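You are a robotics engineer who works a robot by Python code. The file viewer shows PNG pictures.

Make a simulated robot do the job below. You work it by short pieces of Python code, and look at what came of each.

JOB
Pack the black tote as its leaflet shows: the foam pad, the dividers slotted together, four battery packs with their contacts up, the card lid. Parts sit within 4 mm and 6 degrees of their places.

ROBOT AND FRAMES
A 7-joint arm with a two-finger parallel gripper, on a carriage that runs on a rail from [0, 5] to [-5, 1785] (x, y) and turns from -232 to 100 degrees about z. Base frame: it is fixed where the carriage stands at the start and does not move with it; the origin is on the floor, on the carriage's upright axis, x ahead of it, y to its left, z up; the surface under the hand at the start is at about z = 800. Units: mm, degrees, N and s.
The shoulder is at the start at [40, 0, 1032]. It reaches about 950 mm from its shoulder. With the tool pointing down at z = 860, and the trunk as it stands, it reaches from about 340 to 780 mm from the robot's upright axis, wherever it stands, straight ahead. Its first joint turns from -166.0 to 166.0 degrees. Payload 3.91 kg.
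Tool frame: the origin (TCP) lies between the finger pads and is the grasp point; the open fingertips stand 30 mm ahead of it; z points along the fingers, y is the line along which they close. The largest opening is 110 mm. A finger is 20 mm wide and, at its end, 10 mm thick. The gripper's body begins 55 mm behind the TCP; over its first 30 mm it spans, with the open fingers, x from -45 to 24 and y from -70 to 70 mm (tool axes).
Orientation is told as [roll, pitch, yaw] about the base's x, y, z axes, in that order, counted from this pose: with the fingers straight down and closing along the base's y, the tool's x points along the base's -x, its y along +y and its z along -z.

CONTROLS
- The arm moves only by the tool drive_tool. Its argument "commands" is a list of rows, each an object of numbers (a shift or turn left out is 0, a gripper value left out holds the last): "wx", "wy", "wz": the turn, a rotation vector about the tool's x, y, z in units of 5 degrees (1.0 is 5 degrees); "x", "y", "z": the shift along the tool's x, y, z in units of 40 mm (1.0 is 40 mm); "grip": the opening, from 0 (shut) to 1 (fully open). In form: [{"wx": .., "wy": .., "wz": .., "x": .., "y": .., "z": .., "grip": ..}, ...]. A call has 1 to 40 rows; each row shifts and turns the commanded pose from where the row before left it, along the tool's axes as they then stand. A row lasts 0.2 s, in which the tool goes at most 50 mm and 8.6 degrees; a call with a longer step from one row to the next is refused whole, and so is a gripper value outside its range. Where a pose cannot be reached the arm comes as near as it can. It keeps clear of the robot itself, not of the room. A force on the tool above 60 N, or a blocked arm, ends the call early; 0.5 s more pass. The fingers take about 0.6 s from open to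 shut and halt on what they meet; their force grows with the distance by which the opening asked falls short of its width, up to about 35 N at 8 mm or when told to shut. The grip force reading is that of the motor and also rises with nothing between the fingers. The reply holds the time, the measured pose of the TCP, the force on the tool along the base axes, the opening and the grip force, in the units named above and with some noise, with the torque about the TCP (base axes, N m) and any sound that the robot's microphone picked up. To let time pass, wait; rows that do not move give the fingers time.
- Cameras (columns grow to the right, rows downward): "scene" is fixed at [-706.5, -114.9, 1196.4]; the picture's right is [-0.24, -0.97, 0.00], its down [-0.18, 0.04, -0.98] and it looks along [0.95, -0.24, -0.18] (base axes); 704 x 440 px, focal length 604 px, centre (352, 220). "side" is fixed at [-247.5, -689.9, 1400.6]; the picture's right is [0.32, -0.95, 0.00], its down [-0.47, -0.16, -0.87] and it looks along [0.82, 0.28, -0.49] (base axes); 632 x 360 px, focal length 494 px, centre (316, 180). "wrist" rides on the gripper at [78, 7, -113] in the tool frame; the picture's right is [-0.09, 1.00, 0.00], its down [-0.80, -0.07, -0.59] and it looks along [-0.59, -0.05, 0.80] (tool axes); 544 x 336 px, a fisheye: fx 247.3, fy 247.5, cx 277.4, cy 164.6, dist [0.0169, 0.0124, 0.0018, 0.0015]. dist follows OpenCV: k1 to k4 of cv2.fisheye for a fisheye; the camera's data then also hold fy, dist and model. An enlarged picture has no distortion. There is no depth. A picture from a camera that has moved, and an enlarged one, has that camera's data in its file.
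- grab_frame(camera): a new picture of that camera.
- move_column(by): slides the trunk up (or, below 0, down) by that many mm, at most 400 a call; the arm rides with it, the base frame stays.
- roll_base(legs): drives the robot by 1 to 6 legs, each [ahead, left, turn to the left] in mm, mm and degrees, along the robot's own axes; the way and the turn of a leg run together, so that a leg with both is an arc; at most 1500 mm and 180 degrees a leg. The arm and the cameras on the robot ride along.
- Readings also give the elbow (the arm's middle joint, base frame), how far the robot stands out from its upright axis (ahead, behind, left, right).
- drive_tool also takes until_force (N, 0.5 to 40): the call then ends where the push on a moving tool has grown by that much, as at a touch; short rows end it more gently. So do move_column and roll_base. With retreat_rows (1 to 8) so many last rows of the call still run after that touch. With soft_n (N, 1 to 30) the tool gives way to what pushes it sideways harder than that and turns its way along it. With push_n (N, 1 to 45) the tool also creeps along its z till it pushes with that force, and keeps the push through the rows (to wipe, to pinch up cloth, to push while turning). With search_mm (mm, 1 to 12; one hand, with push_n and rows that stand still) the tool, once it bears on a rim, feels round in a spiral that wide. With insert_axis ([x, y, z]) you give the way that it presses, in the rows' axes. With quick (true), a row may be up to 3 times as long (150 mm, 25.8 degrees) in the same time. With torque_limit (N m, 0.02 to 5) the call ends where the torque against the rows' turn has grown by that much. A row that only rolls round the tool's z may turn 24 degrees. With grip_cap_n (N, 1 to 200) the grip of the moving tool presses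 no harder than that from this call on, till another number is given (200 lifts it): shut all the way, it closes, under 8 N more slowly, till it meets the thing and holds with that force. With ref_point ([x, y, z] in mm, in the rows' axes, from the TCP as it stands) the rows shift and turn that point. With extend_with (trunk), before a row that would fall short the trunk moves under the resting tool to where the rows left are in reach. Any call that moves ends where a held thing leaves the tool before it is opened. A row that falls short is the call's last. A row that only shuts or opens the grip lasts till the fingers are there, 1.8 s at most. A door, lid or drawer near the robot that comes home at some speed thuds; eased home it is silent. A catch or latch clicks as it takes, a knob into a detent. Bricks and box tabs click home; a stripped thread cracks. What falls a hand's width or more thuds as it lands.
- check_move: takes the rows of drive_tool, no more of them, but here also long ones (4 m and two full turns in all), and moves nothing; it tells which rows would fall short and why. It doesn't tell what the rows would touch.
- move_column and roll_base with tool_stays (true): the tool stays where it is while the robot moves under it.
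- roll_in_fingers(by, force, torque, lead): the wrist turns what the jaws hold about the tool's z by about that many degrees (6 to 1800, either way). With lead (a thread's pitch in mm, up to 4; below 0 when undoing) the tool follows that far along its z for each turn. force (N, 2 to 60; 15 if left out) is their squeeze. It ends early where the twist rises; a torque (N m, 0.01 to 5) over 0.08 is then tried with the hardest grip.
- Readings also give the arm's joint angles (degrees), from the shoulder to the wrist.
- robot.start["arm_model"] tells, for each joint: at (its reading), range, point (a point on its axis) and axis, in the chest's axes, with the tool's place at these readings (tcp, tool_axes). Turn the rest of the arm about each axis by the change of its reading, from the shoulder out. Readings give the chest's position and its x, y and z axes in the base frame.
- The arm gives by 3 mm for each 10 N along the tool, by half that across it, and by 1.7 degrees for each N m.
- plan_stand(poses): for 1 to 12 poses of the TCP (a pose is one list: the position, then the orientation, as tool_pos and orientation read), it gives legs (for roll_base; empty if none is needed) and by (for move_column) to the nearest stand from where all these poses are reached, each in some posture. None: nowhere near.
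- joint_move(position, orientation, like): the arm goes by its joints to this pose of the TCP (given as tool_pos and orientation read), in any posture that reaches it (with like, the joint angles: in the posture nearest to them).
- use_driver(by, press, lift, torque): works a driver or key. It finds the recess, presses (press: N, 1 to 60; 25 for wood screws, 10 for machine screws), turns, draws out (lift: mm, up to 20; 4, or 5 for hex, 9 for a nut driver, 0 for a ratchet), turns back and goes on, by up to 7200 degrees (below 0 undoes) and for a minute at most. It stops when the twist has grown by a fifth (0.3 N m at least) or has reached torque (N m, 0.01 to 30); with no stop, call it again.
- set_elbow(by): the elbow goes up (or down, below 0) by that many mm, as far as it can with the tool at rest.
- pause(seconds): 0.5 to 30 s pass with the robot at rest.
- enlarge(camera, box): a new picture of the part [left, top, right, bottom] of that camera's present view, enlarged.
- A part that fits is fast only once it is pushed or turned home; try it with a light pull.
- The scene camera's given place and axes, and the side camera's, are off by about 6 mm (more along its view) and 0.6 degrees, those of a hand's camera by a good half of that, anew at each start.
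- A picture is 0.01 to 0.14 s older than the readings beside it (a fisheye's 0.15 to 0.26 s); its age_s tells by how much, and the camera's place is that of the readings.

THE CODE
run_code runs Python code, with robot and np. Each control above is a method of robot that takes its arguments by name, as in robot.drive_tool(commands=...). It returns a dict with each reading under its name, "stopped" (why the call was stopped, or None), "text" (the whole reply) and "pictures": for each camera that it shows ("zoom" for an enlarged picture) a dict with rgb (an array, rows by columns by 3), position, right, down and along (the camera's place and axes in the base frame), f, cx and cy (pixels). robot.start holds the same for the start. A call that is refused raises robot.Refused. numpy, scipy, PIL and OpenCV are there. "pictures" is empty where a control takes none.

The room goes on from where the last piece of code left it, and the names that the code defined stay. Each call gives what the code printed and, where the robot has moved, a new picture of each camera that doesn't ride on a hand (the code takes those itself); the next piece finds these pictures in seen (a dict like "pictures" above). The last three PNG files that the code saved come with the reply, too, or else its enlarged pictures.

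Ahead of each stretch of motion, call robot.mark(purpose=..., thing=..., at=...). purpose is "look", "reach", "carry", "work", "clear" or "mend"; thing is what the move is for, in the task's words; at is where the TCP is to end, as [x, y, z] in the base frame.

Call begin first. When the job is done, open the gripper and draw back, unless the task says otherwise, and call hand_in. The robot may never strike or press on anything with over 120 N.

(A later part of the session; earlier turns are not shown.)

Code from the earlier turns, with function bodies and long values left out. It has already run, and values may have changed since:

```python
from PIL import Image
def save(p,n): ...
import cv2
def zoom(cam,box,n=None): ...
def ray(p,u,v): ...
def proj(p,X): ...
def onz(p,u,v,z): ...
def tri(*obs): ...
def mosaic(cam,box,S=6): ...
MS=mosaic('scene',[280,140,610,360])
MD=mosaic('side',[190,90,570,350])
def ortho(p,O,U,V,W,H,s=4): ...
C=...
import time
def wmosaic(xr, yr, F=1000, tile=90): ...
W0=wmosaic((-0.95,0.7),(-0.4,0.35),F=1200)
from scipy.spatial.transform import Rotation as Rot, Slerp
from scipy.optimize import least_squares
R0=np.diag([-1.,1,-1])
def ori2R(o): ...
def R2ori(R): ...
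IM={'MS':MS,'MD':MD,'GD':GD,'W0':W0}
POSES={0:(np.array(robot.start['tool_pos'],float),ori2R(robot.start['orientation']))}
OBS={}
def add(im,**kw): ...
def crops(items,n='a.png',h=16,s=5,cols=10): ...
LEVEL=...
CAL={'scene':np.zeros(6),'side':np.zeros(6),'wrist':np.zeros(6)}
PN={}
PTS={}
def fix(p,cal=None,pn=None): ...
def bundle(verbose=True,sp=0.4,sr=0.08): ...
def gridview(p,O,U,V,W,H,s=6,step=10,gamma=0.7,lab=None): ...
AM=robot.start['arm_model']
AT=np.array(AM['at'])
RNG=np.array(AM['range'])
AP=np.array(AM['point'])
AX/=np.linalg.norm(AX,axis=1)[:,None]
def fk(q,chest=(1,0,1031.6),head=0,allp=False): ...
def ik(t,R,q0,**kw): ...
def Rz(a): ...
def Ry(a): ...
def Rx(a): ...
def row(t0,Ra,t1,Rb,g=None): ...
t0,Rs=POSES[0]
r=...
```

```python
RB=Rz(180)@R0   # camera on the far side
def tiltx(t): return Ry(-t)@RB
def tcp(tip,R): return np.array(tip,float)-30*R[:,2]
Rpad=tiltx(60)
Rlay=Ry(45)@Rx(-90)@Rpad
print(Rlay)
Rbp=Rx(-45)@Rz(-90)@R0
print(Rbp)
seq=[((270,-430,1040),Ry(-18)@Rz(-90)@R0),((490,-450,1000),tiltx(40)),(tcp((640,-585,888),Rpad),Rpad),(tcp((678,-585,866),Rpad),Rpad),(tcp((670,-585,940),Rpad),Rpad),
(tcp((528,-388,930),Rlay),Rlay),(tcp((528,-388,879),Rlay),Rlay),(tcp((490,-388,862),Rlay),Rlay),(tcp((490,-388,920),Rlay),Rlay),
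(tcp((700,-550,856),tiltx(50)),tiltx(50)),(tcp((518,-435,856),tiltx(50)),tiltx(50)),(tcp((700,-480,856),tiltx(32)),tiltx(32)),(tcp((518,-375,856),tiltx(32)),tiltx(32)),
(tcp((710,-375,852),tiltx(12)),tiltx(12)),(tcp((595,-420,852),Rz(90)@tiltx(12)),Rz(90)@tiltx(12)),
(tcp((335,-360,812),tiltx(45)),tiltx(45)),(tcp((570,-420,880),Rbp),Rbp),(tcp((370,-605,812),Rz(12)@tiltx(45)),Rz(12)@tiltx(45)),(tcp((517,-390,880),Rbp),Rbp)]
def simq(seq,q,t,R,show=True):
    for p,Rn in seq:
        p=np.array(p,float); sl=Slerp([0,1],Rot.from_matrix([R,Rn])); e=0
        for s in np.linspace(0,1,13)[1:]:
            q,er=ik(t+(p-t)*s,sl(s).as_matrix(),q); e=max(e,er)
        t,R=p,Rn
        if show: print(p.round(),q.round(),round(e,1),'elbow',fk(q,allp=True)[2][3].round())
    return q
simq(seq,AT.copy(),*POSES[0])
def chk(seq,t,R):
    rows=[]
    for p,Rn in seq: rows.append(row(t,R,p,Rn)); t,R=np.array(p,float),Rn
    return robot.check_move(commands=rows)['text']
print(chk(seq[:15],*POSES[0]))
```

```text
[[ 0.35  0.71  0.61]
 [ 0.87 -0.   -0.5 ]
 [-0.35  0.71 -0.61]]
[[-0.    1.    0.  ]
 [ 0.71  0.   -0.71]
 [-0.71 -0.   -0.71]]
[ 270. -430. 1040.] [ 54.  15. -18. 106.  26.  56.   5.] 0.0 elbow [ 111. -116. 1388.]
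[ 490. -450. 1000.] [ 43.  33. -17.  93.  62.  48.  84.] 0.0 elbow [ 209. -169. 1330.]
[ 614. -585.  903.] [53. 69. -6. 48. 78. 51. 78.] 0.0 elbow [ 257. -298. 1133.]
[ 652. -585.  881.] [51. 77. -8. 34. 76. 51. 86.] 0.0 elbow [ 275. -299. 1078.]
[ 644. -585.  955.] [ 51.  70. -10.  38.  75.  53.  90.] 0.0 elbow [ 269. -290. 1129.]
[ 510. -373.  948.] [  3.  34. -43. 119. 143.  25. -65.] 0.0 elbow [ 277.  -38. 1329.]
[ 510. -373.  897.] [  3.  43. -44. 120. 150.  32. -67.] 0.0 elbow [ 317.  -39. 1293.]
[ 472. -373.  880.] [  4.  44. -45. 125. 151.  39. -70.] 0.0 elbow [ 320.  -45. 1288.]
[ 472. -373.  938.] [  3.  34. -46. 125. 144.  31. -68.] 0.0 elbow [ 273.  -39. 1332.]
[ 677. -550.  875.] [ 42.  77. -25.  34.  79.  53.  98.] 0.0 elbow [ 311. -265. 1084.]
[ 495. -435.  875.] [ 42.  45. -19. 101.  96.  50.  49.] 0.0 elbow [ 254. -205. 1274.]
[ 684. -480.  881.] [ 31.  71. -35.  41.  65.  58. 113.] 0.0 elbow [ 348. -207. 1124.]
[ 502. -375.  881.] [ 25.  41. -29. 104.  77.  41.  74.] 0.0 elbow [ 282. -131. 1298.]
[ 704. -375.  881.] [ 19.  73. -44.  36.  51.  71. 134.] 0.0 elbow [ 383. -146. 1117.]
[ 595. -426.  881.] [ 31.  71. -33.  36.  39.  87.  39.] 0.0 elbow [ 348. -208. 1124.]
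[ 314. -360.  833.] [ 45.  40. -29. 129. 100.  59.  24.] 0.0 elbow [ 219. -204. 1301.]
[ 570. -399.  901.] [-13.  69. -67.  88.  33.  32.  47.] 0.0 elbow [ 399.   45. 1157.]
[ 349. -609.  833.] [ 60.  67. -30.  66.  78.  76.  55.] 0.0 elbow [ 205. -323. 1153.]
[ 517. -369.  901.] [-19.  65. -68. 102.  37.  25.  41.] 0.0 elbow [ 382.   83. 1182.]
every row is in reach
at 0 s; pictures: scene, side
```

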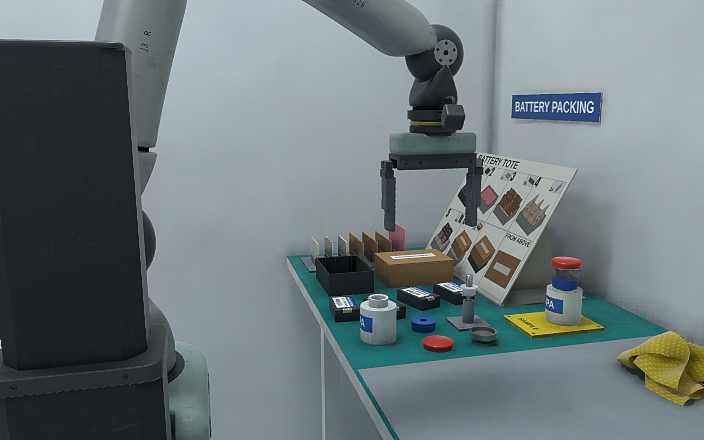

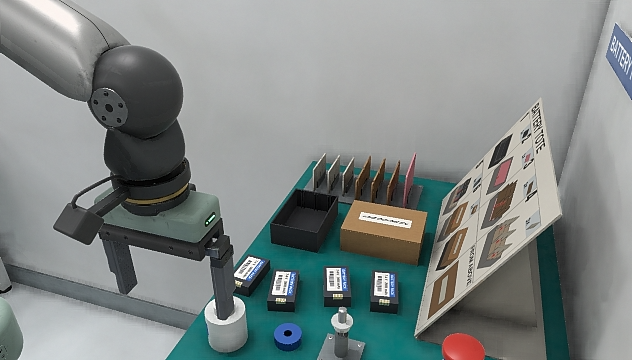

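```python
from scipy.ndimage import uniform_filter1d
ST=dict(t=POSES[0][0].copy(),R=POSES[0][1].copy(),g=110.); LOG=[]
def path(wps,t,R,v=40,w=8.0,blend=25,ease=2.5):
    P=[np.array(t,float)]+[np.array(p,float) for p,_ in wps]; RR=[R]
    for _,r in wps: RR.append(RR[-1] if r is None else r)
    c=[max(np.linalg.norm(P[i+1]-P[i])/v,np.degrees(Rot.from_matrix(RR[i].T@RR[i+1]).magnitude())/w,1e-3) for i in range(len(wps))]
    S=np.concatenate([[0],np.cumsum(c)]); L=S[-1]; s=np.linspace(0,L,2001)
    X=np.stack([np.interp(s,S,[p[k] for p in P]) for k in range(3)],1)
    Q=Slerp(S,Rot.from_matrix(RR))(np.clip(s,0,L)).as_quat()
    for i in range(1,len(Q)):
        if Q[i]@Q[i-1]<0: Q[i]*=-1
    Y=np.hstack([X,Q])
    if len(wps)>1 and blend>0:
        h=int(min(blend/v,c[0],c[-1])/L*2000)
        if h>0:
            Z=np.vstack([2*Y[0]-Y[h:0:-1],Y,2*Y[-1]-Y[-2:-h-2:-1]]); Y=uniform_filter1d(Z,2*h+1,axis=0)[h:-h]
    n=1
    while True:
        k=np.arange(n); sp=np.minimum(1,np.minimum(k+1,n-k)/ease)
        if sp.sum()>=L: break
        n+=1
    u=np.cumsum(sp)/sp.sum()*L
    Z=np.stack([np.interp(u,s,Y[:,k]) for k in range(7)],1)
    return [(z[:3],Rot.from_quat(z[3:]).as_matrix()) for z in Z],u/L
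def brief(r):
    s='t=%s pos=%s ori=%s F=%s M=%s w=%s gf=%s q=%s'%tuple(r.get(k) for k in('time_s','tool_pos','orientation','wrist_force','moment','gripper_width','grasp_force','joint angles'))
    known={'stopped','text','time_s','tool_pos','orientation','wrist_force','moment','gripper_width','grasp_force','joint angles','elbow','trunk travel left (down, up)','robot x, y, heading','stands out','chest position','chest axes','pictures'}
    print(s,{k:v for k,v in r.items() if k not in known} or '', 'STOP: %s'%r['stopped'] if r['stopped'] else '')
def mkrows(wps,g=None,gspan=(0,1),**kw):
    pts,u=path(wps,ST['t'],ST['R'],**kw); rows=[]; t,R=ST['t'],ST['R']
    for (p,Rn),s in zip(pts,u):
        gg=None
        if g is not None:
            a=np.clip((s-gspan[0])/(gspan[1]-gspan[0]),0,1)
            if abs(g-ST['g'])<30: a=float(a>0)
            if a>0: gg=(ST['g']+(g-ST['g'])*a)/110
        rows.append(row(t,R,p,Rn,gg)); t,R=p,Rn
    return rows,t,R
def go(wps,g=None,gspan=(0,1),v=40,w=8.0,blend=25,ease=2.5,pre=(),post=(),dry=False,**kw):
    rows,t,R=mkrows(wps,g,gspan,v=v,w=w,blend=blend,ease=ease); rows=list(pre)+rows+list(post)
    if dry: print(len(rows),robot.check_move(commands=rows)['text']); return
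    r=robot.drive_tool(commands=rows,**kw)
    for x in rows:
        if 'grip' in x: ST['g']=x['grip']*110
    if r['stopped']: t,R=np.array(r['tool_pos'],float),ori2R(r['orientation'])
    ST.update(t=t,R=R,r=r); brief(r)
    wp=robot.grab_frame(camera='wrist')['pictures']['wrist']; ST['w']=wp
    LOG.append(dict(t=t,R=R,r={k:v for k,v in r.items() if k!='pictures'},w={k:v for k,v in wp.items() if k!='rgb'}))
    print('   cmd',t,'err',np.array(r['tool_pos'])-t,np.degrees(Rot.from_matrix(ori2R(r['orientation'])@R.T).as_rotvec()))
    return r
a=POSES[0][0]; b=np.array([475,-445,975.])
wps=[(a+(b-a)*s,Ry(-38*s)@Rz(-180*s)@R0) for s in np.linspace(0,1,9)[1:]]
go(wps,dry=True)
robot.mark(purpose='reach',thing='foam pad',at=[652,-585,881])
r=go(wps); print(r['text']); save(ST['w'],'a.png')
```

```text
25 every row is in reach
t=5.4 pos=[476.9, -443.5, 972.2] ori=[0.0, 37.7, -180.0] F=[0.0, -0.4, 0.3] M=[-0.03, 0.02, 0.02] w=110.2 gf=0.0 q=[41.8, 34.0, -18.1, 95.8, 62.4, 46.3, 81.5] {"joints allow a turn about the tool's z of": [90.0, -340.0]} 
   cmd [ 475. -445.  975.] err [ 1.9  1.5 -2.8] [ 0.   0.3 -0. ]
time_s: 5.4
tool_pos: [476.9, -443.5, 972.2]
orientation: [0.0, 37.7, -180.0]
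wrist_force: [0.0, -0.4, 0.3]
moment: [-0.03, 0.02, 0.02]
gripper_width: 110.2
grasp_force: 0.0
joint angles: [41.8, 34.0, -18.1, 95.8, 62.4, 46.3, 81.5]
elbow: [215.0, -171.4, 1328.1]
joints allow a turn about the tool's z of: [90.0, -340.0]
trunk travel left (down, up): [-477.0, 113.0]
robot x, y, heading: [-1.9, 0.7, -0.1]
stands out: [503.0, 209.0, 1995.0, 515.0]
chest position: [1.1, 0.0, 1031.6]
chest axes: [[1.0, 0.0, -0.0001], [0.0, 1.0, -0.0001], [0.0001, 0.0001, 1.0]]
at 5 s; pictures: scene, side, a.png
```

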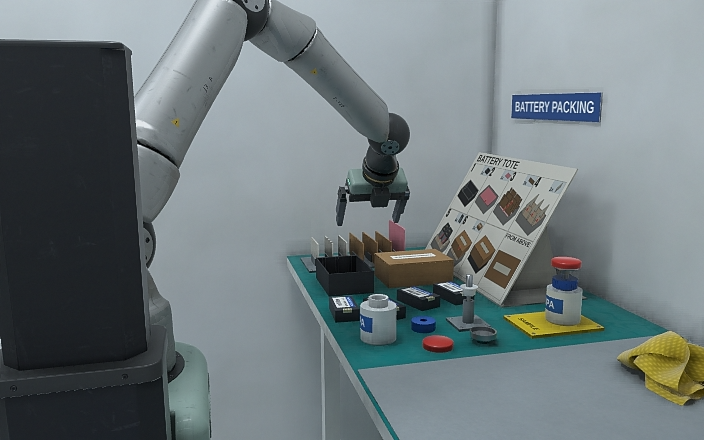

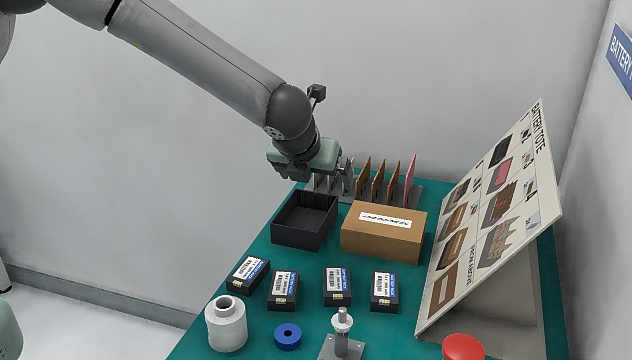

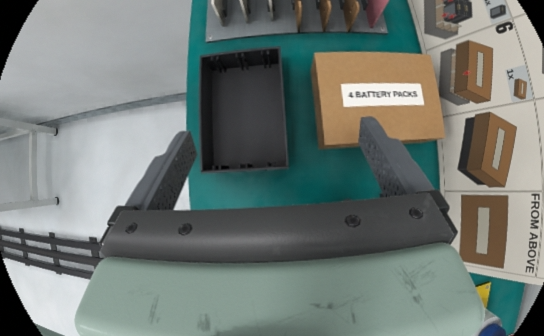

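```python
def camA(p):
    A=np.stack([p['right'],p['down'],p['along']],1); u,_,vt=np.linalg.svd(A); return u@vt
for p,rr in ((W0,robot.start),(ST['w'],ST['r'])):
    t=np.array(rr['tool_pos']); R=ori2R(rr['orientation'])
    print(R.T@(p['position']-t),(R.T@camA(p)).T.ravel()*100)
    t,R=fk(rr['joint angles']); print(' fk',t,R2ori(R),R.T@(p['position']-t),(R.T@camA(p)).T.ravel()*100)
W1=wmosaic((-0.45,0.95),(-0.75,0.3),F=1400); W1['pose']=1; IM['W1']=W1; save(W1,'a.png')
```

```text
[  78.3     7.04 -111.69] [ -8.73  99.62   0.13 -80.17  -6.95 -59.36 -59.13  -5.28  80.47]
 fk [  82.51 -423.81 1047.97] [-0.07 -0.04  0.14] [  79.92    6.47 -112.99] [ -8.8   99.61   0.16 -80.    -6.97 -59.6  -59.36  -5.37  80.3 ]
[  79.8     6.4  -113.88] [ -8.68  99.62  -0.11 -79.97  -7.03 -59.63 -59.41  -5.09  80.27]
 fk [ 476.94 -444.67  972.6 ] [   0.03   37.54 -179.98] [  79.21    5.3  -113.79] [ -8.7   99.62  -0.04 -80.13  -7.03 -59.42 -59.19  -5.14  80.44]
at 5 s; pictures: a.png
```

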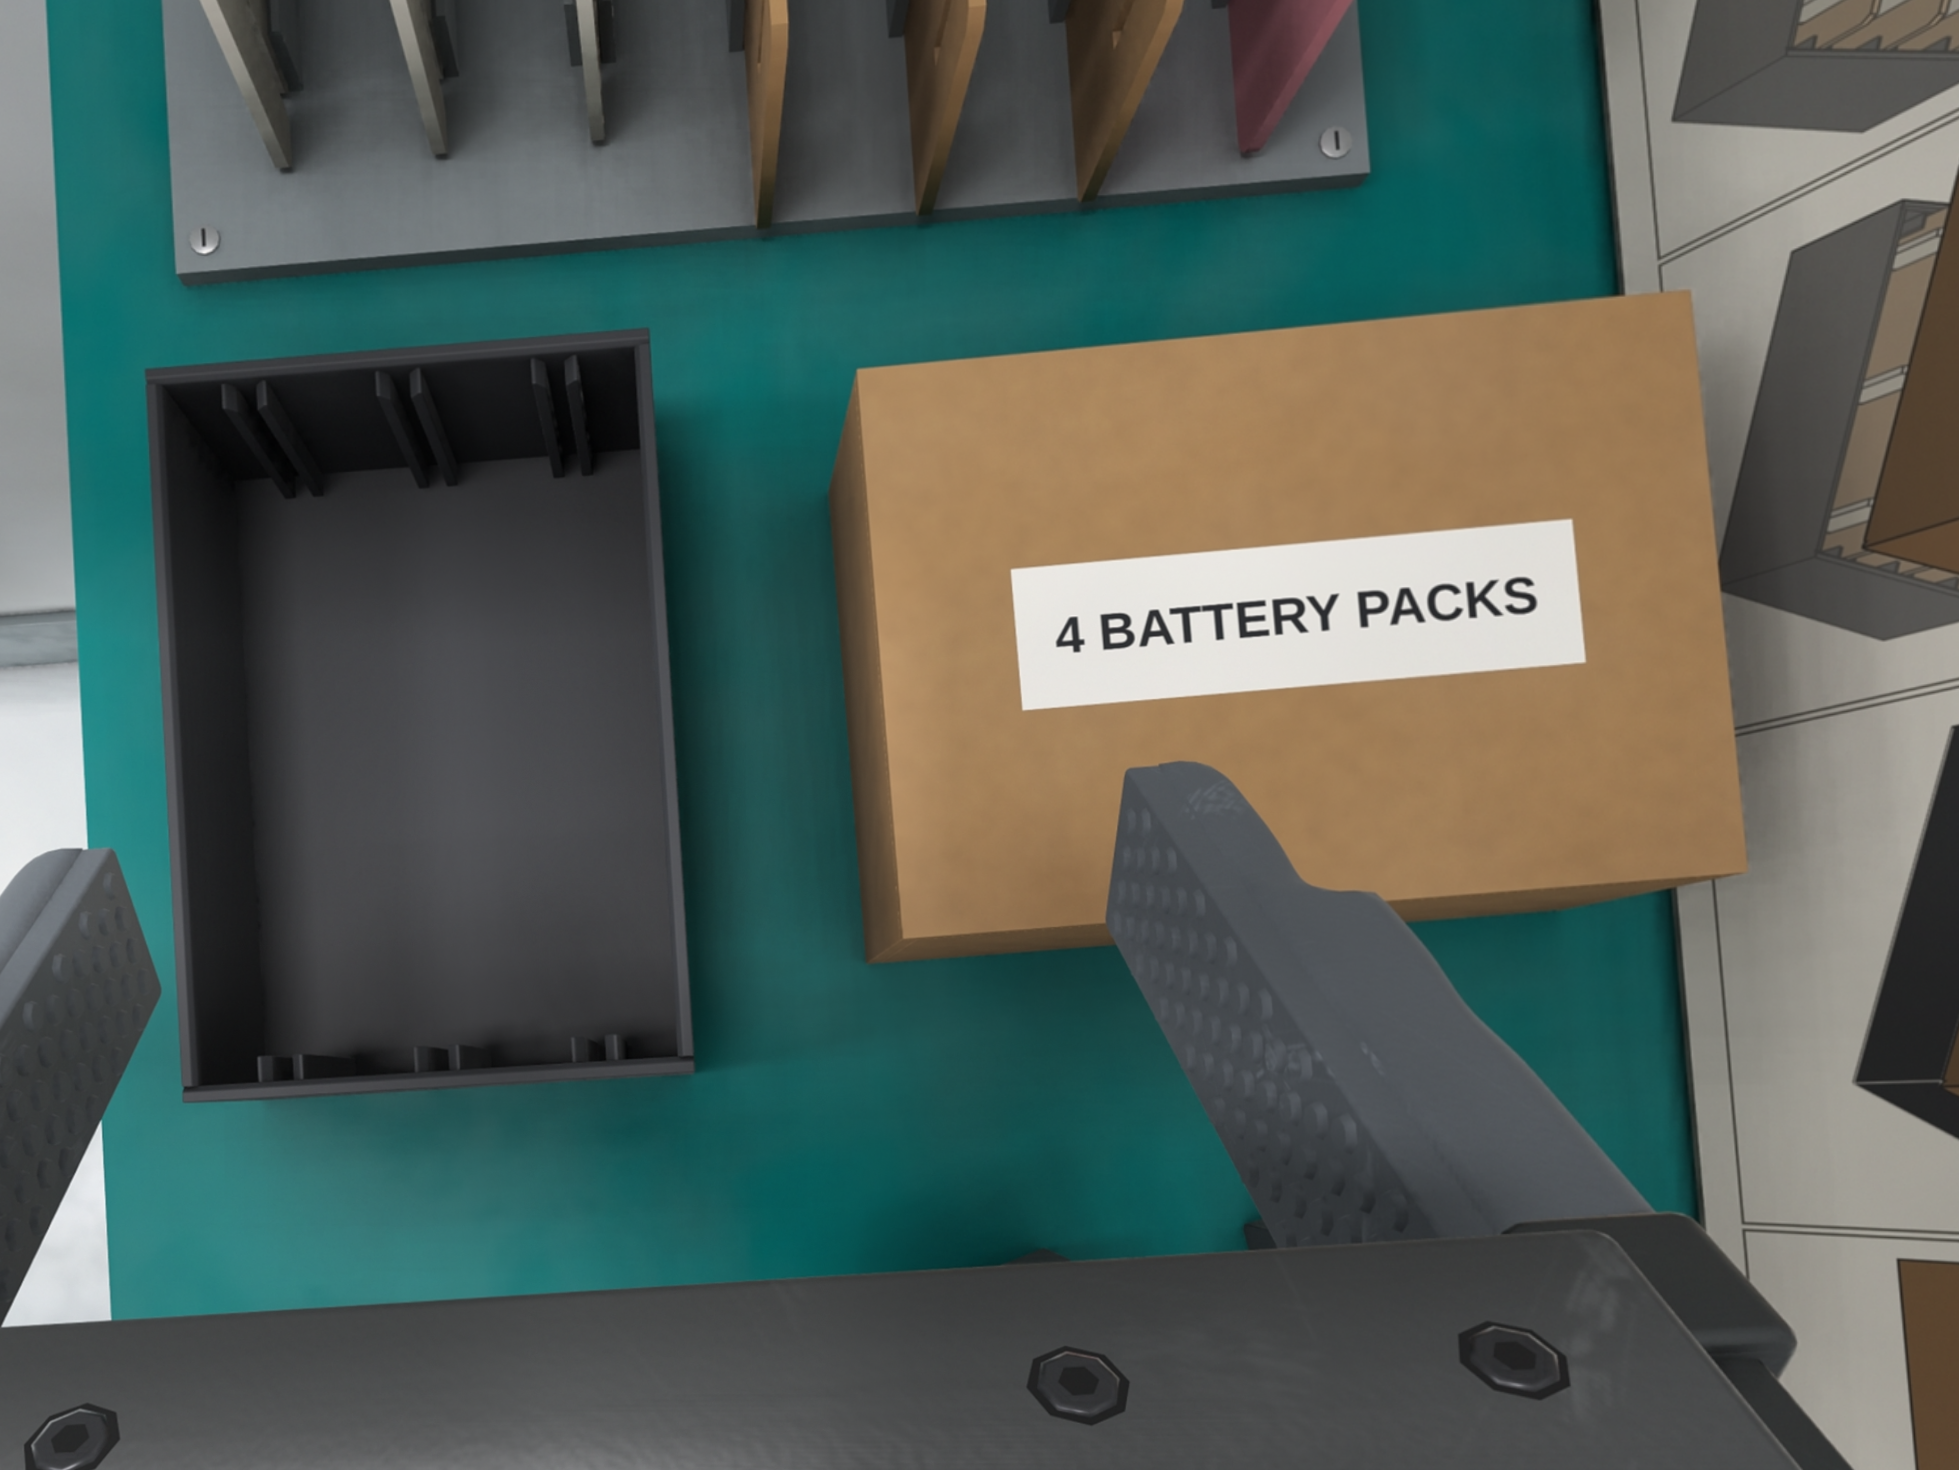

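```python
a5=np.radians(5); al=np.radians(36.5)
mr=np.array([-np.sin(a5),np.cos(a5),0]); ma=np.array([-np.sin(al)*np.cos(a5),-np.sin(al)*np.sin(a5),np.cos(al)]); MA=np.stack([mr,np.cross(ma,mr),ma],1); MP=np.array([78.3,6.85,-113.])
def toolpose(p):
    R=camA(p)@MA.T; return np.array(p['position'])-R@MP,R
POSES[0]=toolpose(W0); POSES[1]=toolpose(W1)
for i in (0,1): print(POSES[i][0],R2ori(POSES[i][1]))
add('W1',tote_fl=(145,369),tote_fr=(649,327),tote_nl=(184,1102),tote_nr=(695,1073),lid_fl=(857,369),lid_fr=(1690,290),lid_nl=(903,938),lid_nr=(1747,871),lid_bnl=(867,964),
 lab_fl=(1011,569),lab_fr=(1572,519),lab_nl=(1023,710),lab_nr=(1586,662),rs_nl=(203,237),rs_nr=(1337,140),rk_nl=(176,274),T_s1=(1514,1358),T_s2=(1078,1383),T_s3=(70,1441),T_fpn=(1126,770),T_fpf=(1106,924),T_fmn=(112,849),T_fmf=(161,992))
add('MS',lab_fl=(661,697),lab_fr=(908,680),lab_nl=(684,715),lab_nr=(938,696),rs_nl=(190,777),rk_nl=(176,786.5),rs_fl=(140.5,705.5))
add('MD',lab_fl=(1029,733),lab_fr=(1332,786),lab_nl=(1010,774),lab_nr=(1321,830),rs_fr=(1379,577))
S1=zoom('scene',[320,160,437,233]); S1.update(cam='scene',pose=1); IM['S1']=S1
D1=zoom('side',[260,130,365,190]); D1.update(cam='side',pose=1); IM['D1']=D1
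def up(p,n,s=2,g=0.7): Image.fromarray(cv2.resize((255*(p['rgb']/255.)**g).astype(np.uint8),None,fx=s,fy=s,interpolation=cv2.INTER_CUBIC)).save(n)
up(S1,'b.png'); up(D1,'c.png')
crops([(im,k,v) for (im,k),v in OBS.items() if im=='W1' or k[:2] in('la','rs','rk')],cols=11)
bundle()
```

```text
[  81.03 -424.45 1048.07] [-0.16 -0.11  0.09]
[ 477.28 -443.18  973.79] [   0.07   37.59 -179.97]
GD rms 0.51 []
MD rms 0.56 []
MS rms 0.71 [('lab_fr', array([ 2.6, -0.1]))]
W0 rms 0.58 []
W1 rms 0.41 []
scene [ 2.67  4.98  4.96 -0.37 -0.41  0.33] +- [1.8  1.02 2.6  0.04 0.09 0.06]
side [ 6.69  4.66 -0.51 -0.07 -0.13 -0.11] +- [1.37 1.03 1.77 0.06 0.09 0.08]
wrist [ 0.68 -2.4   1.56  0.21  0.34 -0.21] +- [0.18 0.49 0.75 0.09 0.07 0.11]
pose 0 [ 0.03  0.54  0.11 -0.   -0.   -0.08]
pose 1 [-0.03 -0.39 -0.04 -0.06 -0.01  0.42]
T_fmf [ -9.82 -55.78  29.51] [0.5 0.4 0.7]
T_fmn [  9.46 -55.9   29.71] [0.5 0.3 0.6]
T_fpf [-9.82 56.52 29.97] [0.6 0.5 0.8]
T_fpn [ 9.78 56.18 29.75] [0.5 0.3 0.7]
T_s1 [ 23.79  46.19 -64.62] [0.5 0.2 0.6]
T_s2 [ 23.79  25.3  -64.69] [0.5 0.2 0.6]
T_s3 [ 23.61 -25.28 -64.7 ] [0.5 0.2 0.6]
T_s4 [ 23.54 -46.03 -64.68] [0.5 0.2 0.6]
b1_bnl [ 322.64 -335.35  798.6 ] [0.7 0.6 0.8]
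b1_bnr [ 319.89 -380.08  798.55] [0.6 0.5 0.9]
b1_fl [ 402.23 -340.12  821.43] [0.7 0.6 0.8]
b1_fr [ 399.79 -385.61  821.31] [0.7 0.5 0.8]
b1_nl [ 322.56 -335.33  821.33] [0.7 0.6 0.8]
b1_nr [ 319.68 -380.41  821.3 ] [0.6 0.5 0.8]
b2_bnl [ 300.88 -423.47  798.59] [0.6 0.5 0.9]
b2_bnr [ 312.64 -467.    798.52] [0.5 0.5 0.8]
b2_fl [ 378.12 -402.57  821.41] [0.7 0.5 0.8]
b2_nl [ 300.51 -423.65  821.33] [0.6 0.5 0.8]
b2_nr [ 312.24 -466.94  821.19] [0.6 0.5 0.8]
b3_bnl [ 340.28 -509.72  798.52] [0.6 0.5 0.8]
b3_bnr [ 354.83 -552.2   798.5 ] [0.7 0.6 0.8]
b3_fl [ 415.73 -483.03  821.27] [0.7 0.5 0.8]
b3_nl [ 339.84 -509.39  821.37] [0.6 0.5 0.8]
b3_nr [ 354.97 -551.89  821.36] [0.7 0.6 0.8]
b4_bnl [ 354.75 -585.05  798.59] [0.7 0.6 0.8]
b4_fl [ 433.1  -568.17  821.2 ] [0.8 0.7 0.8]
b4_nl [ 354.46 -584.89  821.41] [0.7 0.6 0.8]
blue [ 252.36 -479.32  815.01] [0.6 0.5 0.9]
lab_fl [ 562.72 -514.47  852.17] [0.7 0.6 0.9]
lab_fr [ 564.41 -614.76  851.96] [0.8 0.8 0.8]
lab_nl [ 536.69 -514.98  852.08] [0.7 0.6 0.8]
lab_nr [ 538.4  -615.52  851.87] [0.8 0.7 0.8]
leaf_br [ 319.23 -663.43  804.52] [1.  0.8 1. ]
leaf_tl [ 745.62 -810.5  1064.9 ] [1.8 1.2 0.9]
leaf_tr [ 320.62 -814.09 1064.84] [1.  1.1 0.9]
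lid_bnl [ 496.12 -490.92  798.59] [0.6 0.6 0.8]
lid_fl [ 602.26 -488.97  851.57] [0.8 0.7 0.8]
lid_fr [ 604.49 -638.74  851.58] [0.9 0.8 0.8]
lid_nl [ 496.46 -490.91  851.56] [0.6 0.6 0.8]
lid_nr [ 498.97 -640.75  851.55] [0.7 0.7 0.8]
rk_nl [ 660.46 -345.64  803.38] [1.  0.8 0.9]
rs_nl [ 667.46 -352.63  804.79] [1.1 0.8 1. ]
screw1 [ 275.79 -541.45  804.59] [0.6 0.6 0.9]
screw2 [ 229.42 -541.68  804.62] [0.7 0.6 0.9]
screw3 [ 275.72 -587.57  804.63] [0.6 0.6 0.9]
table [ 836.43 -315.72  798.53] [1.7 1.  0.8]
tote_bnl [ 473.86 -354.25  798.58] [0.8 0.6 0.8]
tote_bnr [ 474.3  -451.51  798.57] [0.8 0.6 0.8]
tote_fl [ 615.87 -353.61  846.61] [0.9 0.7 0.8]
tote_fr [ 616.01 -450.74  846.65] [0.8 0.7 0.8]
tote_nl [ 474.22 -353.94  846.71] [0.6 0.6 0.8]
tote_nr [ 474.14 -451.45  846.76] [0.6 0.5 0.8]
y1 [ 169.95 -647.54  805.32] [0.8 0.9 1. ]
y2 [ 170.65 -773.93  805.32] [1.  1.3 1. ]
{'tab': np.float64(798.56), 'tote': np.float64(846.68), 'lid': np.float64(851.56), 'bat': np.float64(821.33), 'leaf': np.float64(1064.87), 'scr': np.float64(804.61), 'ys': np.float64(805.32)}
at 5 s; pictures: b.png, c.png, a.png
```

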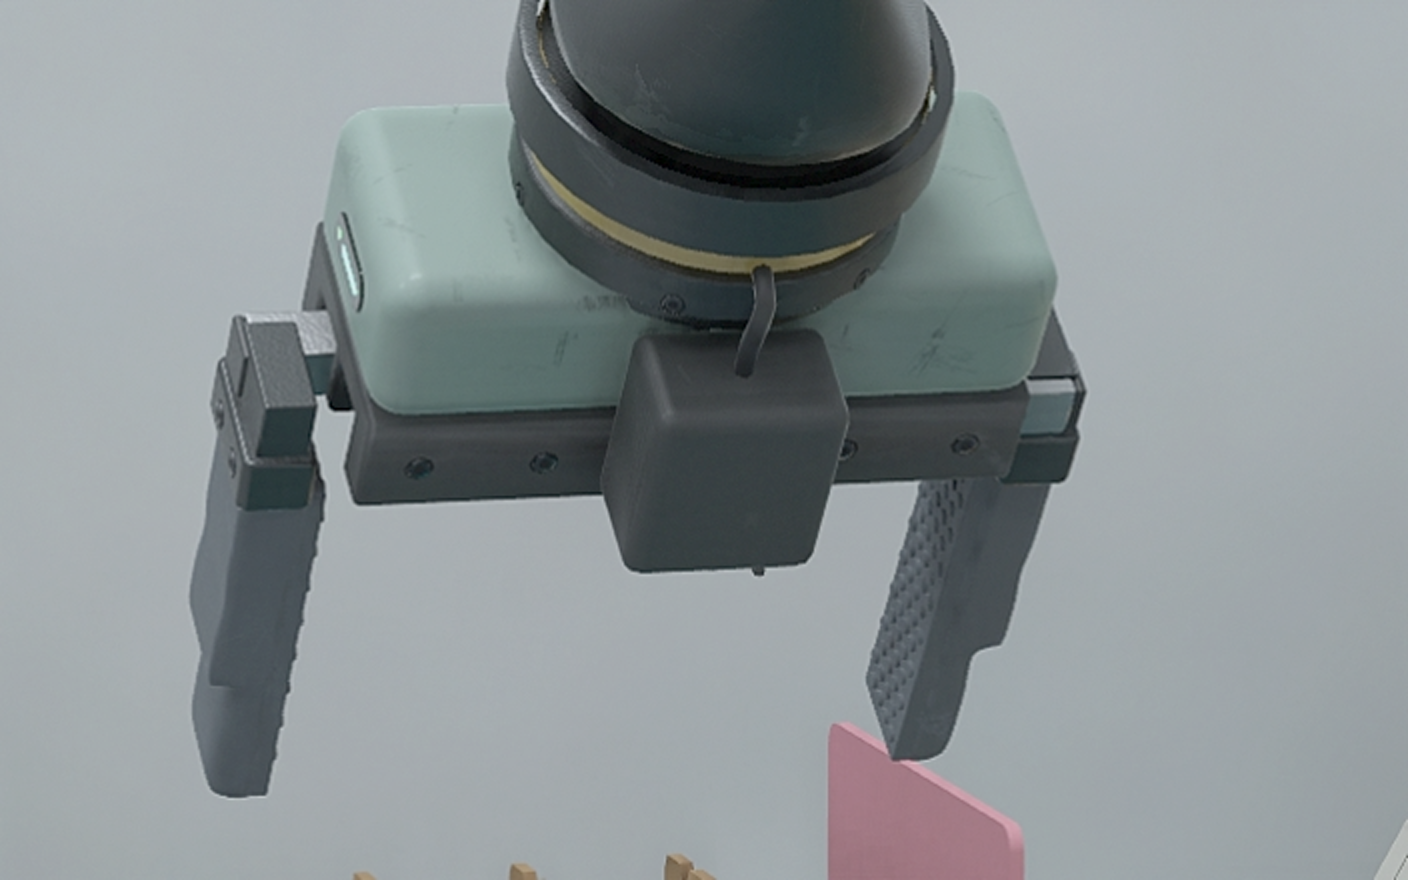

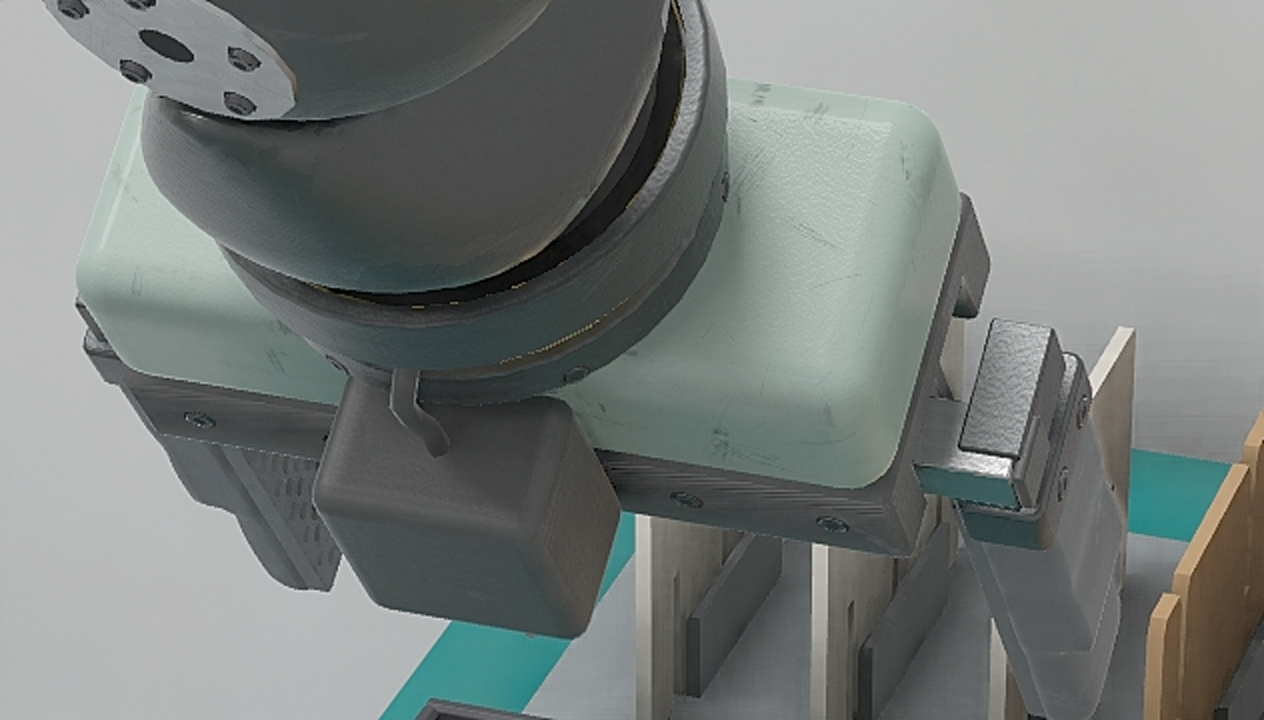

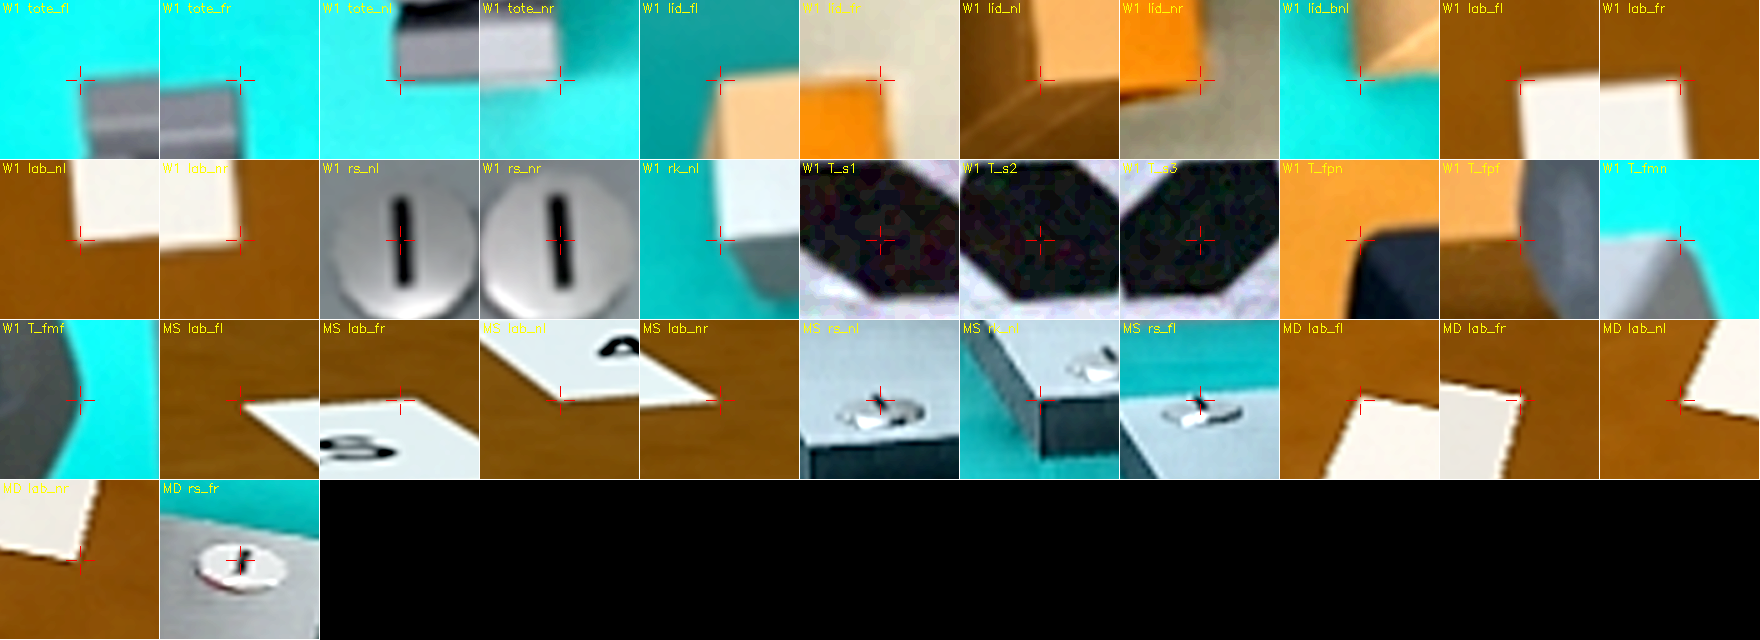

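```python
add('S1',T_r4=(209.5,233.7),T_r3=(271.7,231.2),T_r2=(422.5,224.7),T_r1=(482.5,222.2),T_fmf=(133.5,397.5),T_fpf=(446.5,380),T_fpn=(433,342.5))
add('D1',T_r4=(99.7,210),T_r2=(343,250),T_r1=(416.7,262.3),T_fmf=(165,295.5))
add('MS',lab_fr=(911,680),lab_fl=(660,697.5))
import inspect
EXTRA=[]
def bundle(verbose=True,sp=1.0,sr=0.25):
    names=sorted({k for _,k in OBS}); names=[k for k in names if sum(1 for (_,j) in OBS if j==k)>=2]
    for k in names:
        if k not in PTS:
            ob=[(im,v) for (im,j),v in OBS.items() if j==k]
            if k.startswith('T_'):
                L=[]
                for im,v in ob:
                    p=fix(IM[im]); t,R=POSES[p['pose']]; p.update(position=R.T@(p['position']-t),right=R.T@p['right'],down=R.T@p['down'],along=R.T@p['along']); L.append((p,*v))
                PTS[k]=tri(*L)[0]
            else: PTS[k]=tri(*[(fix(IM[im]),*v) for im,v in ob])[0]
    ps=sorted({IM[im]['pose'] for im,_ in OBS}); ims=sorted({im for im,_ in OBS})
    x0=np.concatenate([CAL[c] for c in CAL]+[PN.get(i,np.zeros(6)) for i in ps]+[PTS[k] for k in names])
    byim={im:[k for (i,k) in OBS if i==im and k in names] for im in ims}
    def un(x):
        cal={c:x[6*i:6*i+6] for i,c in enumerate(CAL)}; pn={j:x[18+6*i:24+6*i] for i,j in enumerate(ps)}
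        P=dict(zip(names,x[18+6*len(ps):].reshape(-1,3))); return cal,pn,P
    def f(x,rep=False):
        cal,pn,P=un(x); r=[]
        for im in ims:
            if not byim[im]: continue
            p=fix(IM[im],cal,pn); t,R=POSES[p['pose']]; e=pn[p['pose']]; R=Rot.from_rotvec(np.radians(e[3:])).as_matrix()@R; t=t+e[:3]
            X=np.array([t+R@P[k] if k.startswith('T_') else P[k] for k in byim[im]])
            d=proj(p,X)-np.array([OBS[(im,k)] for k in byim[im]])
            if rep: print(im,'rms',np.sqrt((d**2).mean()).round(2),[(k,x.round(1)) for k,x in zip(byim[im],d) if np.abs(x).max()>2.5])
            w=np.array([0.4 if k.startswith('T_f') else 1 for k in byim[im]])
            r.append((d*w[:,None]).ravel())
        for c in ('scene','side'): r.append(cal[c]/[4,4,7,.4,.4,.4])
        r.append(cal['wrist']/[2,2,3,.25,.25,.25])
        for j in ps: r.append(pn[j]/([sp]*3+[sr]*3))
        for g in LEVEL.values():
            z=np.array([P[k][2] for k in g if k in P]); r.append((z-z.mean())/0.2)
        s=[P['T_s%d'%i] for i in (1,2,3,4)]
        r.append(np.array([s[0][1]+s[3][1],s[1][1]+s[2][1],s[0][0]-s[3][0],s[0][2]-s[3][2],s[1][0]-s[2][0],s[1][2]-s[2][2],s[0][0]-s[1][0],s[0][2]-s[1][2]])/0.05)
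        for i in range(4): r.append((P['T_r%d'%(i+1)]*[-1,1,1]-s[i])/0.1)
        r.append(np.array([P['T_fpn'][0]+P['T_fpf'][0],P['T_fmn'][0]+P['T_fmf'][0],P['T_fpn'][1]+P['T_fmn'][1],P['T_fpf'][1]+P['T_fmf'][1]])/0.3)
        r.append(np.array([P['T_fpn'][1]-P['T_fmn'][1]-111.5]+[P[k][2]-30 for k in('T_fpn','T_fpf','T_fmn','T_fmf')])/1.0)
        for e in EXTRA: r.append(np.atleast_1d(e(P)))
        return np.concatenate(r)
    so=least_squares(f,x0,loss='soft_l1',f_scale=1.5,x_scale='jac',max_nfev=25)
    cal,pn,P=un(so.x); CAL.update(cal); PN.update(pn); PTS.update(P); f(so.x,True)
    for c in CAL: print(c,CAL[c])
    for j in ps: print('pose',j,pn[j])
    if verbose:
        for k in names:
            if verbose is True or k.startswith(verbose): print(k,P[k])
    print({n:round(float(np.mean([P[k][2] for k in g if k in P])),2) for n,g in LEVEL.items()})
bundle(('T_','tote','lid','table','r'))
def top(p,x0,x1,y0,y1,z,s=8,**kw):  # right=+x, down=-y
    return gridview(p,np.array([x0,y1,z],float),np.array([1.,0,0]),np.array([0,-1.,0]),x1-x0,y1-y0,s,**kw)
zt=np.mean([PTS[k][2] for k in LEVEL['tab']])
Image.fromarray(np.vstack([top(fix(W1),465,625,-460,-345,zt+45,gamma=0.5),top(fix(W1),465,625,-460,-345,zt+2.5,gamma=0.5)])).save('a.png')
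```

```text
Traceback (most recent call last):
  File "code17", line 54, in <module>
    bundle(('T_','tote','lid','table','r'))
    ~~~~~~^^^^^^^^^^^^^^^^^^^^^^^^^^^^^^^^^
  File "code17", line 46, in bundle
    so=least_squares(f,x0,loss='soft_l1',f_scale=1.5,x_scale='jac',max_nfev=25)
  File "code17", line 41, in f
    for i in range(4): r.append((P['T_r%d'%(i+1)]*[-1,1,1]-s[i])/0.1)
                                 ~^^^^^^^^^^^^^^^
KeyError: 'T_r3'
at 5 s; pictures: none, as the robot has not moved
```

```python
IM['S1b']=S1; add('S1b',T_r3=(271.7,231.2)); PTS['T_r3']=PTS['T_s3']*[-1,1,1]
t_=time.time(); bundle(('T_','tote','lid','table','r')); print(time.time()-t_)
def top(p,x0,x1,y0,y1,z,s=8,**kw):  # right=+x, down=-y
    return gridview(p,np.array([x0,y1,z],float),np.array([1.,0,0]),np.array([0,-1.,0]),x1-x0,y1-y0,s,**kw)
zt=np.mean([PTS[k][2] for k in LEVEL['tab']])
Image.fromarray(np.vstack([top(fix(W1),465,625,-460,-345,zt+45,gamma=0.5),top(fix(W1),465,625,-460,-345,zt+2.5,gamma=0.5)])).save('a.png')
```

```text
D1 rms 0.96 []
GD rms 0.55 []
MD rms 0.53 []
MS rms 0.69 []
S1 rms 1.61 [('T_fpn', array([-0.4, -5.1]))]
S1b rms 0.64 []
W0 rms 0.63 []
W1 rms 0.49 []
scene [ 0.31  4.76  6.21 -0.37 -0.28  0.35]
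side [ 4.15  4.82 -0.46 -0.05  0.07 -0.08]
wrist [ 0.76 -2.5   1.71  0.21  0.27 -0.08]
pose 0 [-0.12  1.24  0.54 -0.02 -0.05 -0.14]
pose 1 [ 0.11 -0.76 -0.06 -0.27 -0.05  0.39]
T_fmf [ -9.64 -55.95  29.66]
T_fmn [  9.61 -55.98  29.82]
T_fpf [-9.7  56.16 29.76]
T_fpn [ 9.6  56.1  29.93]
T_r1 [-23.77  46.09 -64.48]
T_r2 [-23.75  25.27 -64.5 ]
T_r3 [-23.69 -25.34 -64.54]
T_r4 [-23.63 -46.07 -64.54]
T_s1 [ 23.73  46.09 -64.51]
T_s2 [ 23.72  25.26 -64.52]
T_s3 [ 23.71 -25.29 -64.54]
T_s4 [ 23.7  -46.07 -64.52]
lid_bnl [ 496.25 -491.61  799.06]
lid_fl [ 602.26 -489.87  851.98]
lid_fr [ 604.24 -639.64  851.99]
lid_nl [ 496.58 -491.49  851.95]
lid_nr [ 498.71 -641.33  851.95]
rk_nl [ 660.69 -347.02  803.76]
rs_nl [ 667.65 -354.03  805.19]
table [ 836.94 -317.48  799.02]
tote_bnl [ 474.06 -355.01  799.08]
tote_bnr [ 474.28 -452.18  799.08]
tote_fl [ 616.09 -354.79  846.98]
tote_fr [ 616.08 -451.73  847.02]
tote_nl [ 474.74 -354.73  847.03]
tote_nr [ 474.41 -452.05  847.12]
{'tab': 799.06, 'tote': 847.04, 'lid': 851.97, 'bat': 821.86, 'leaf': 1065.27, 'scr': 805.27, 'ys': 806.29}
1.9363288879394531
at 5 s; pictures: a.png
```

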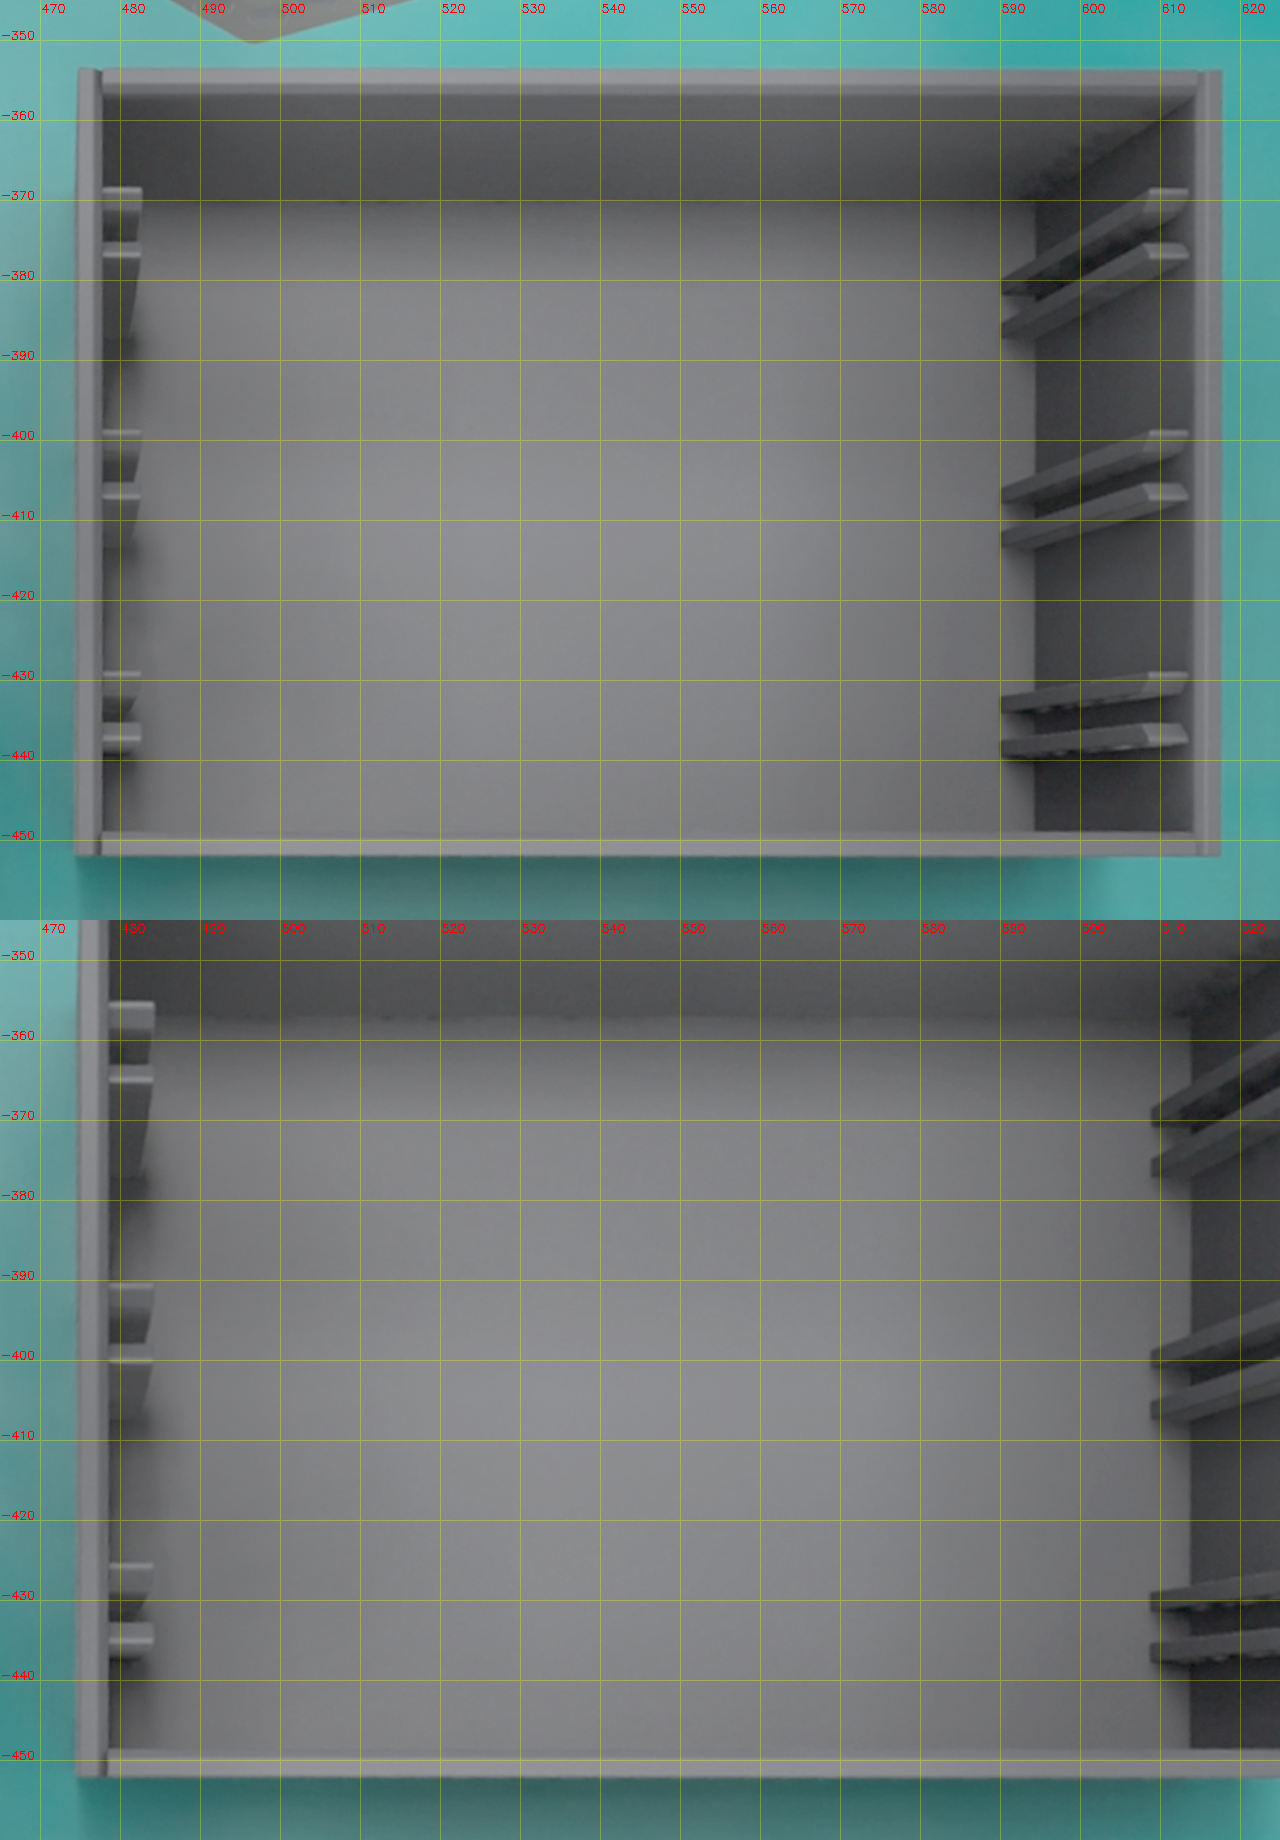

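```python
for k,(a,b) in C.items():
    if k[0] in 'gk' or k.startswith('pad'): print(k,*tri((fix(MS),*a),(fix(MD),*b)))
print('pad far',tri((fix(S1),419,362),(fix(MD),1353,376)), onz(fix(W1),1248,152,804.5))
def sync():
    ST['t'],ST['R']=toolpose(ST['w'])
sync()
NP=[1]
def shot(xr=(-0.7,0.7),yr=(-0.75,0.25),F=1400,n='a.png'):
    NP[0]+=1; i=NP[0]; W=wmosaic(xr,yr,F); W['pose']=i; IM['W%d'%i]=W; POSES[i]=toolpose(W)
    if n: save(W,n)
    t,R=POSES[i]; print('W%d'%i,'tool',t,R2ori(R),'vs cmd',t-ST['t'],np.degrees(Rot.from_matrix(R@ST['R'].T).as_rotvec())); return W
pg=tcp((681,-583,865),Rpad)
wps=[(pg-45*Rpad[:,2],Rpad)]
go(wps,g=26,dry=True)
go(wps,g=26,gspan=(0,0.8))
W2=shot((-1.1,0.3),(-0.6,0.3),F=1400)
```

```text
g1n [ 679.72 -372.98  862.97] [0.7, 0.7]
g1f [ 769.93 -372.64  862.58] [0.13, 0.13]
g2n [ 681.07 -407.9   863.31] [0.26, 0.26]
g2f [ 769.9  -407.56  862.56] [0.25, 0.25]
g3n [ 682.78 -442.95  863.17] [0.17, 0.17]
g3f [ 770.44 -443.23  862.47] [0.21, 0.21]
k1n [ 663.85 -478.35  863.98] [0.71, 0.71]
k1f [ 790.98 -478.    862.77] [0.23, 0.23]
k2n [ 664.03 -513.58  863.99] [0.94, 0.94]
k2f [ 791.57 -513.05  862.46] [0.3, 0.3]
k3n [ 665.62 -548.94  863.55] [0.98, 0.98]
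k3f [ 791.59 -548.38  862.65] [0.29, 0.29]
pad_n [ 668.81 -583.55  892.01] [0.02, 0.02]
pad far (array([ 786.01, -583.73,  890.65]), [0.1, 0.1]) [ 666.63 -584.15  804.5 ]
7 every row is in reach
t=7.4 pos=[613.9, -583.2, 902.0] ori=[0.1, 60.2, -179.8] F=[0.5, 0.0, -0.8] M=[0.0, -0.02, 0.01] w=25.2 gf=0.1 q=[53.2, 69.0, -6.6, 48.1, 79.0, 51.3, 77.8] {"joints allow a turn about the tool's z of": [90.0, -290.0]} 
   cmd [ 616.05 -583.    902.5 ] err [-2.15 -0.2  -0.5 ] [-0.05 -0.2   0.11]
W2 tool [ 613.15 -584.57  902.2 ] [   0.04   60.3  -179.85] vs cmd [-2.9  -1.57 -0.3 ] [-0.02 -0.3   0.11]
at 7 s; pictures: scene, side, a.png
```

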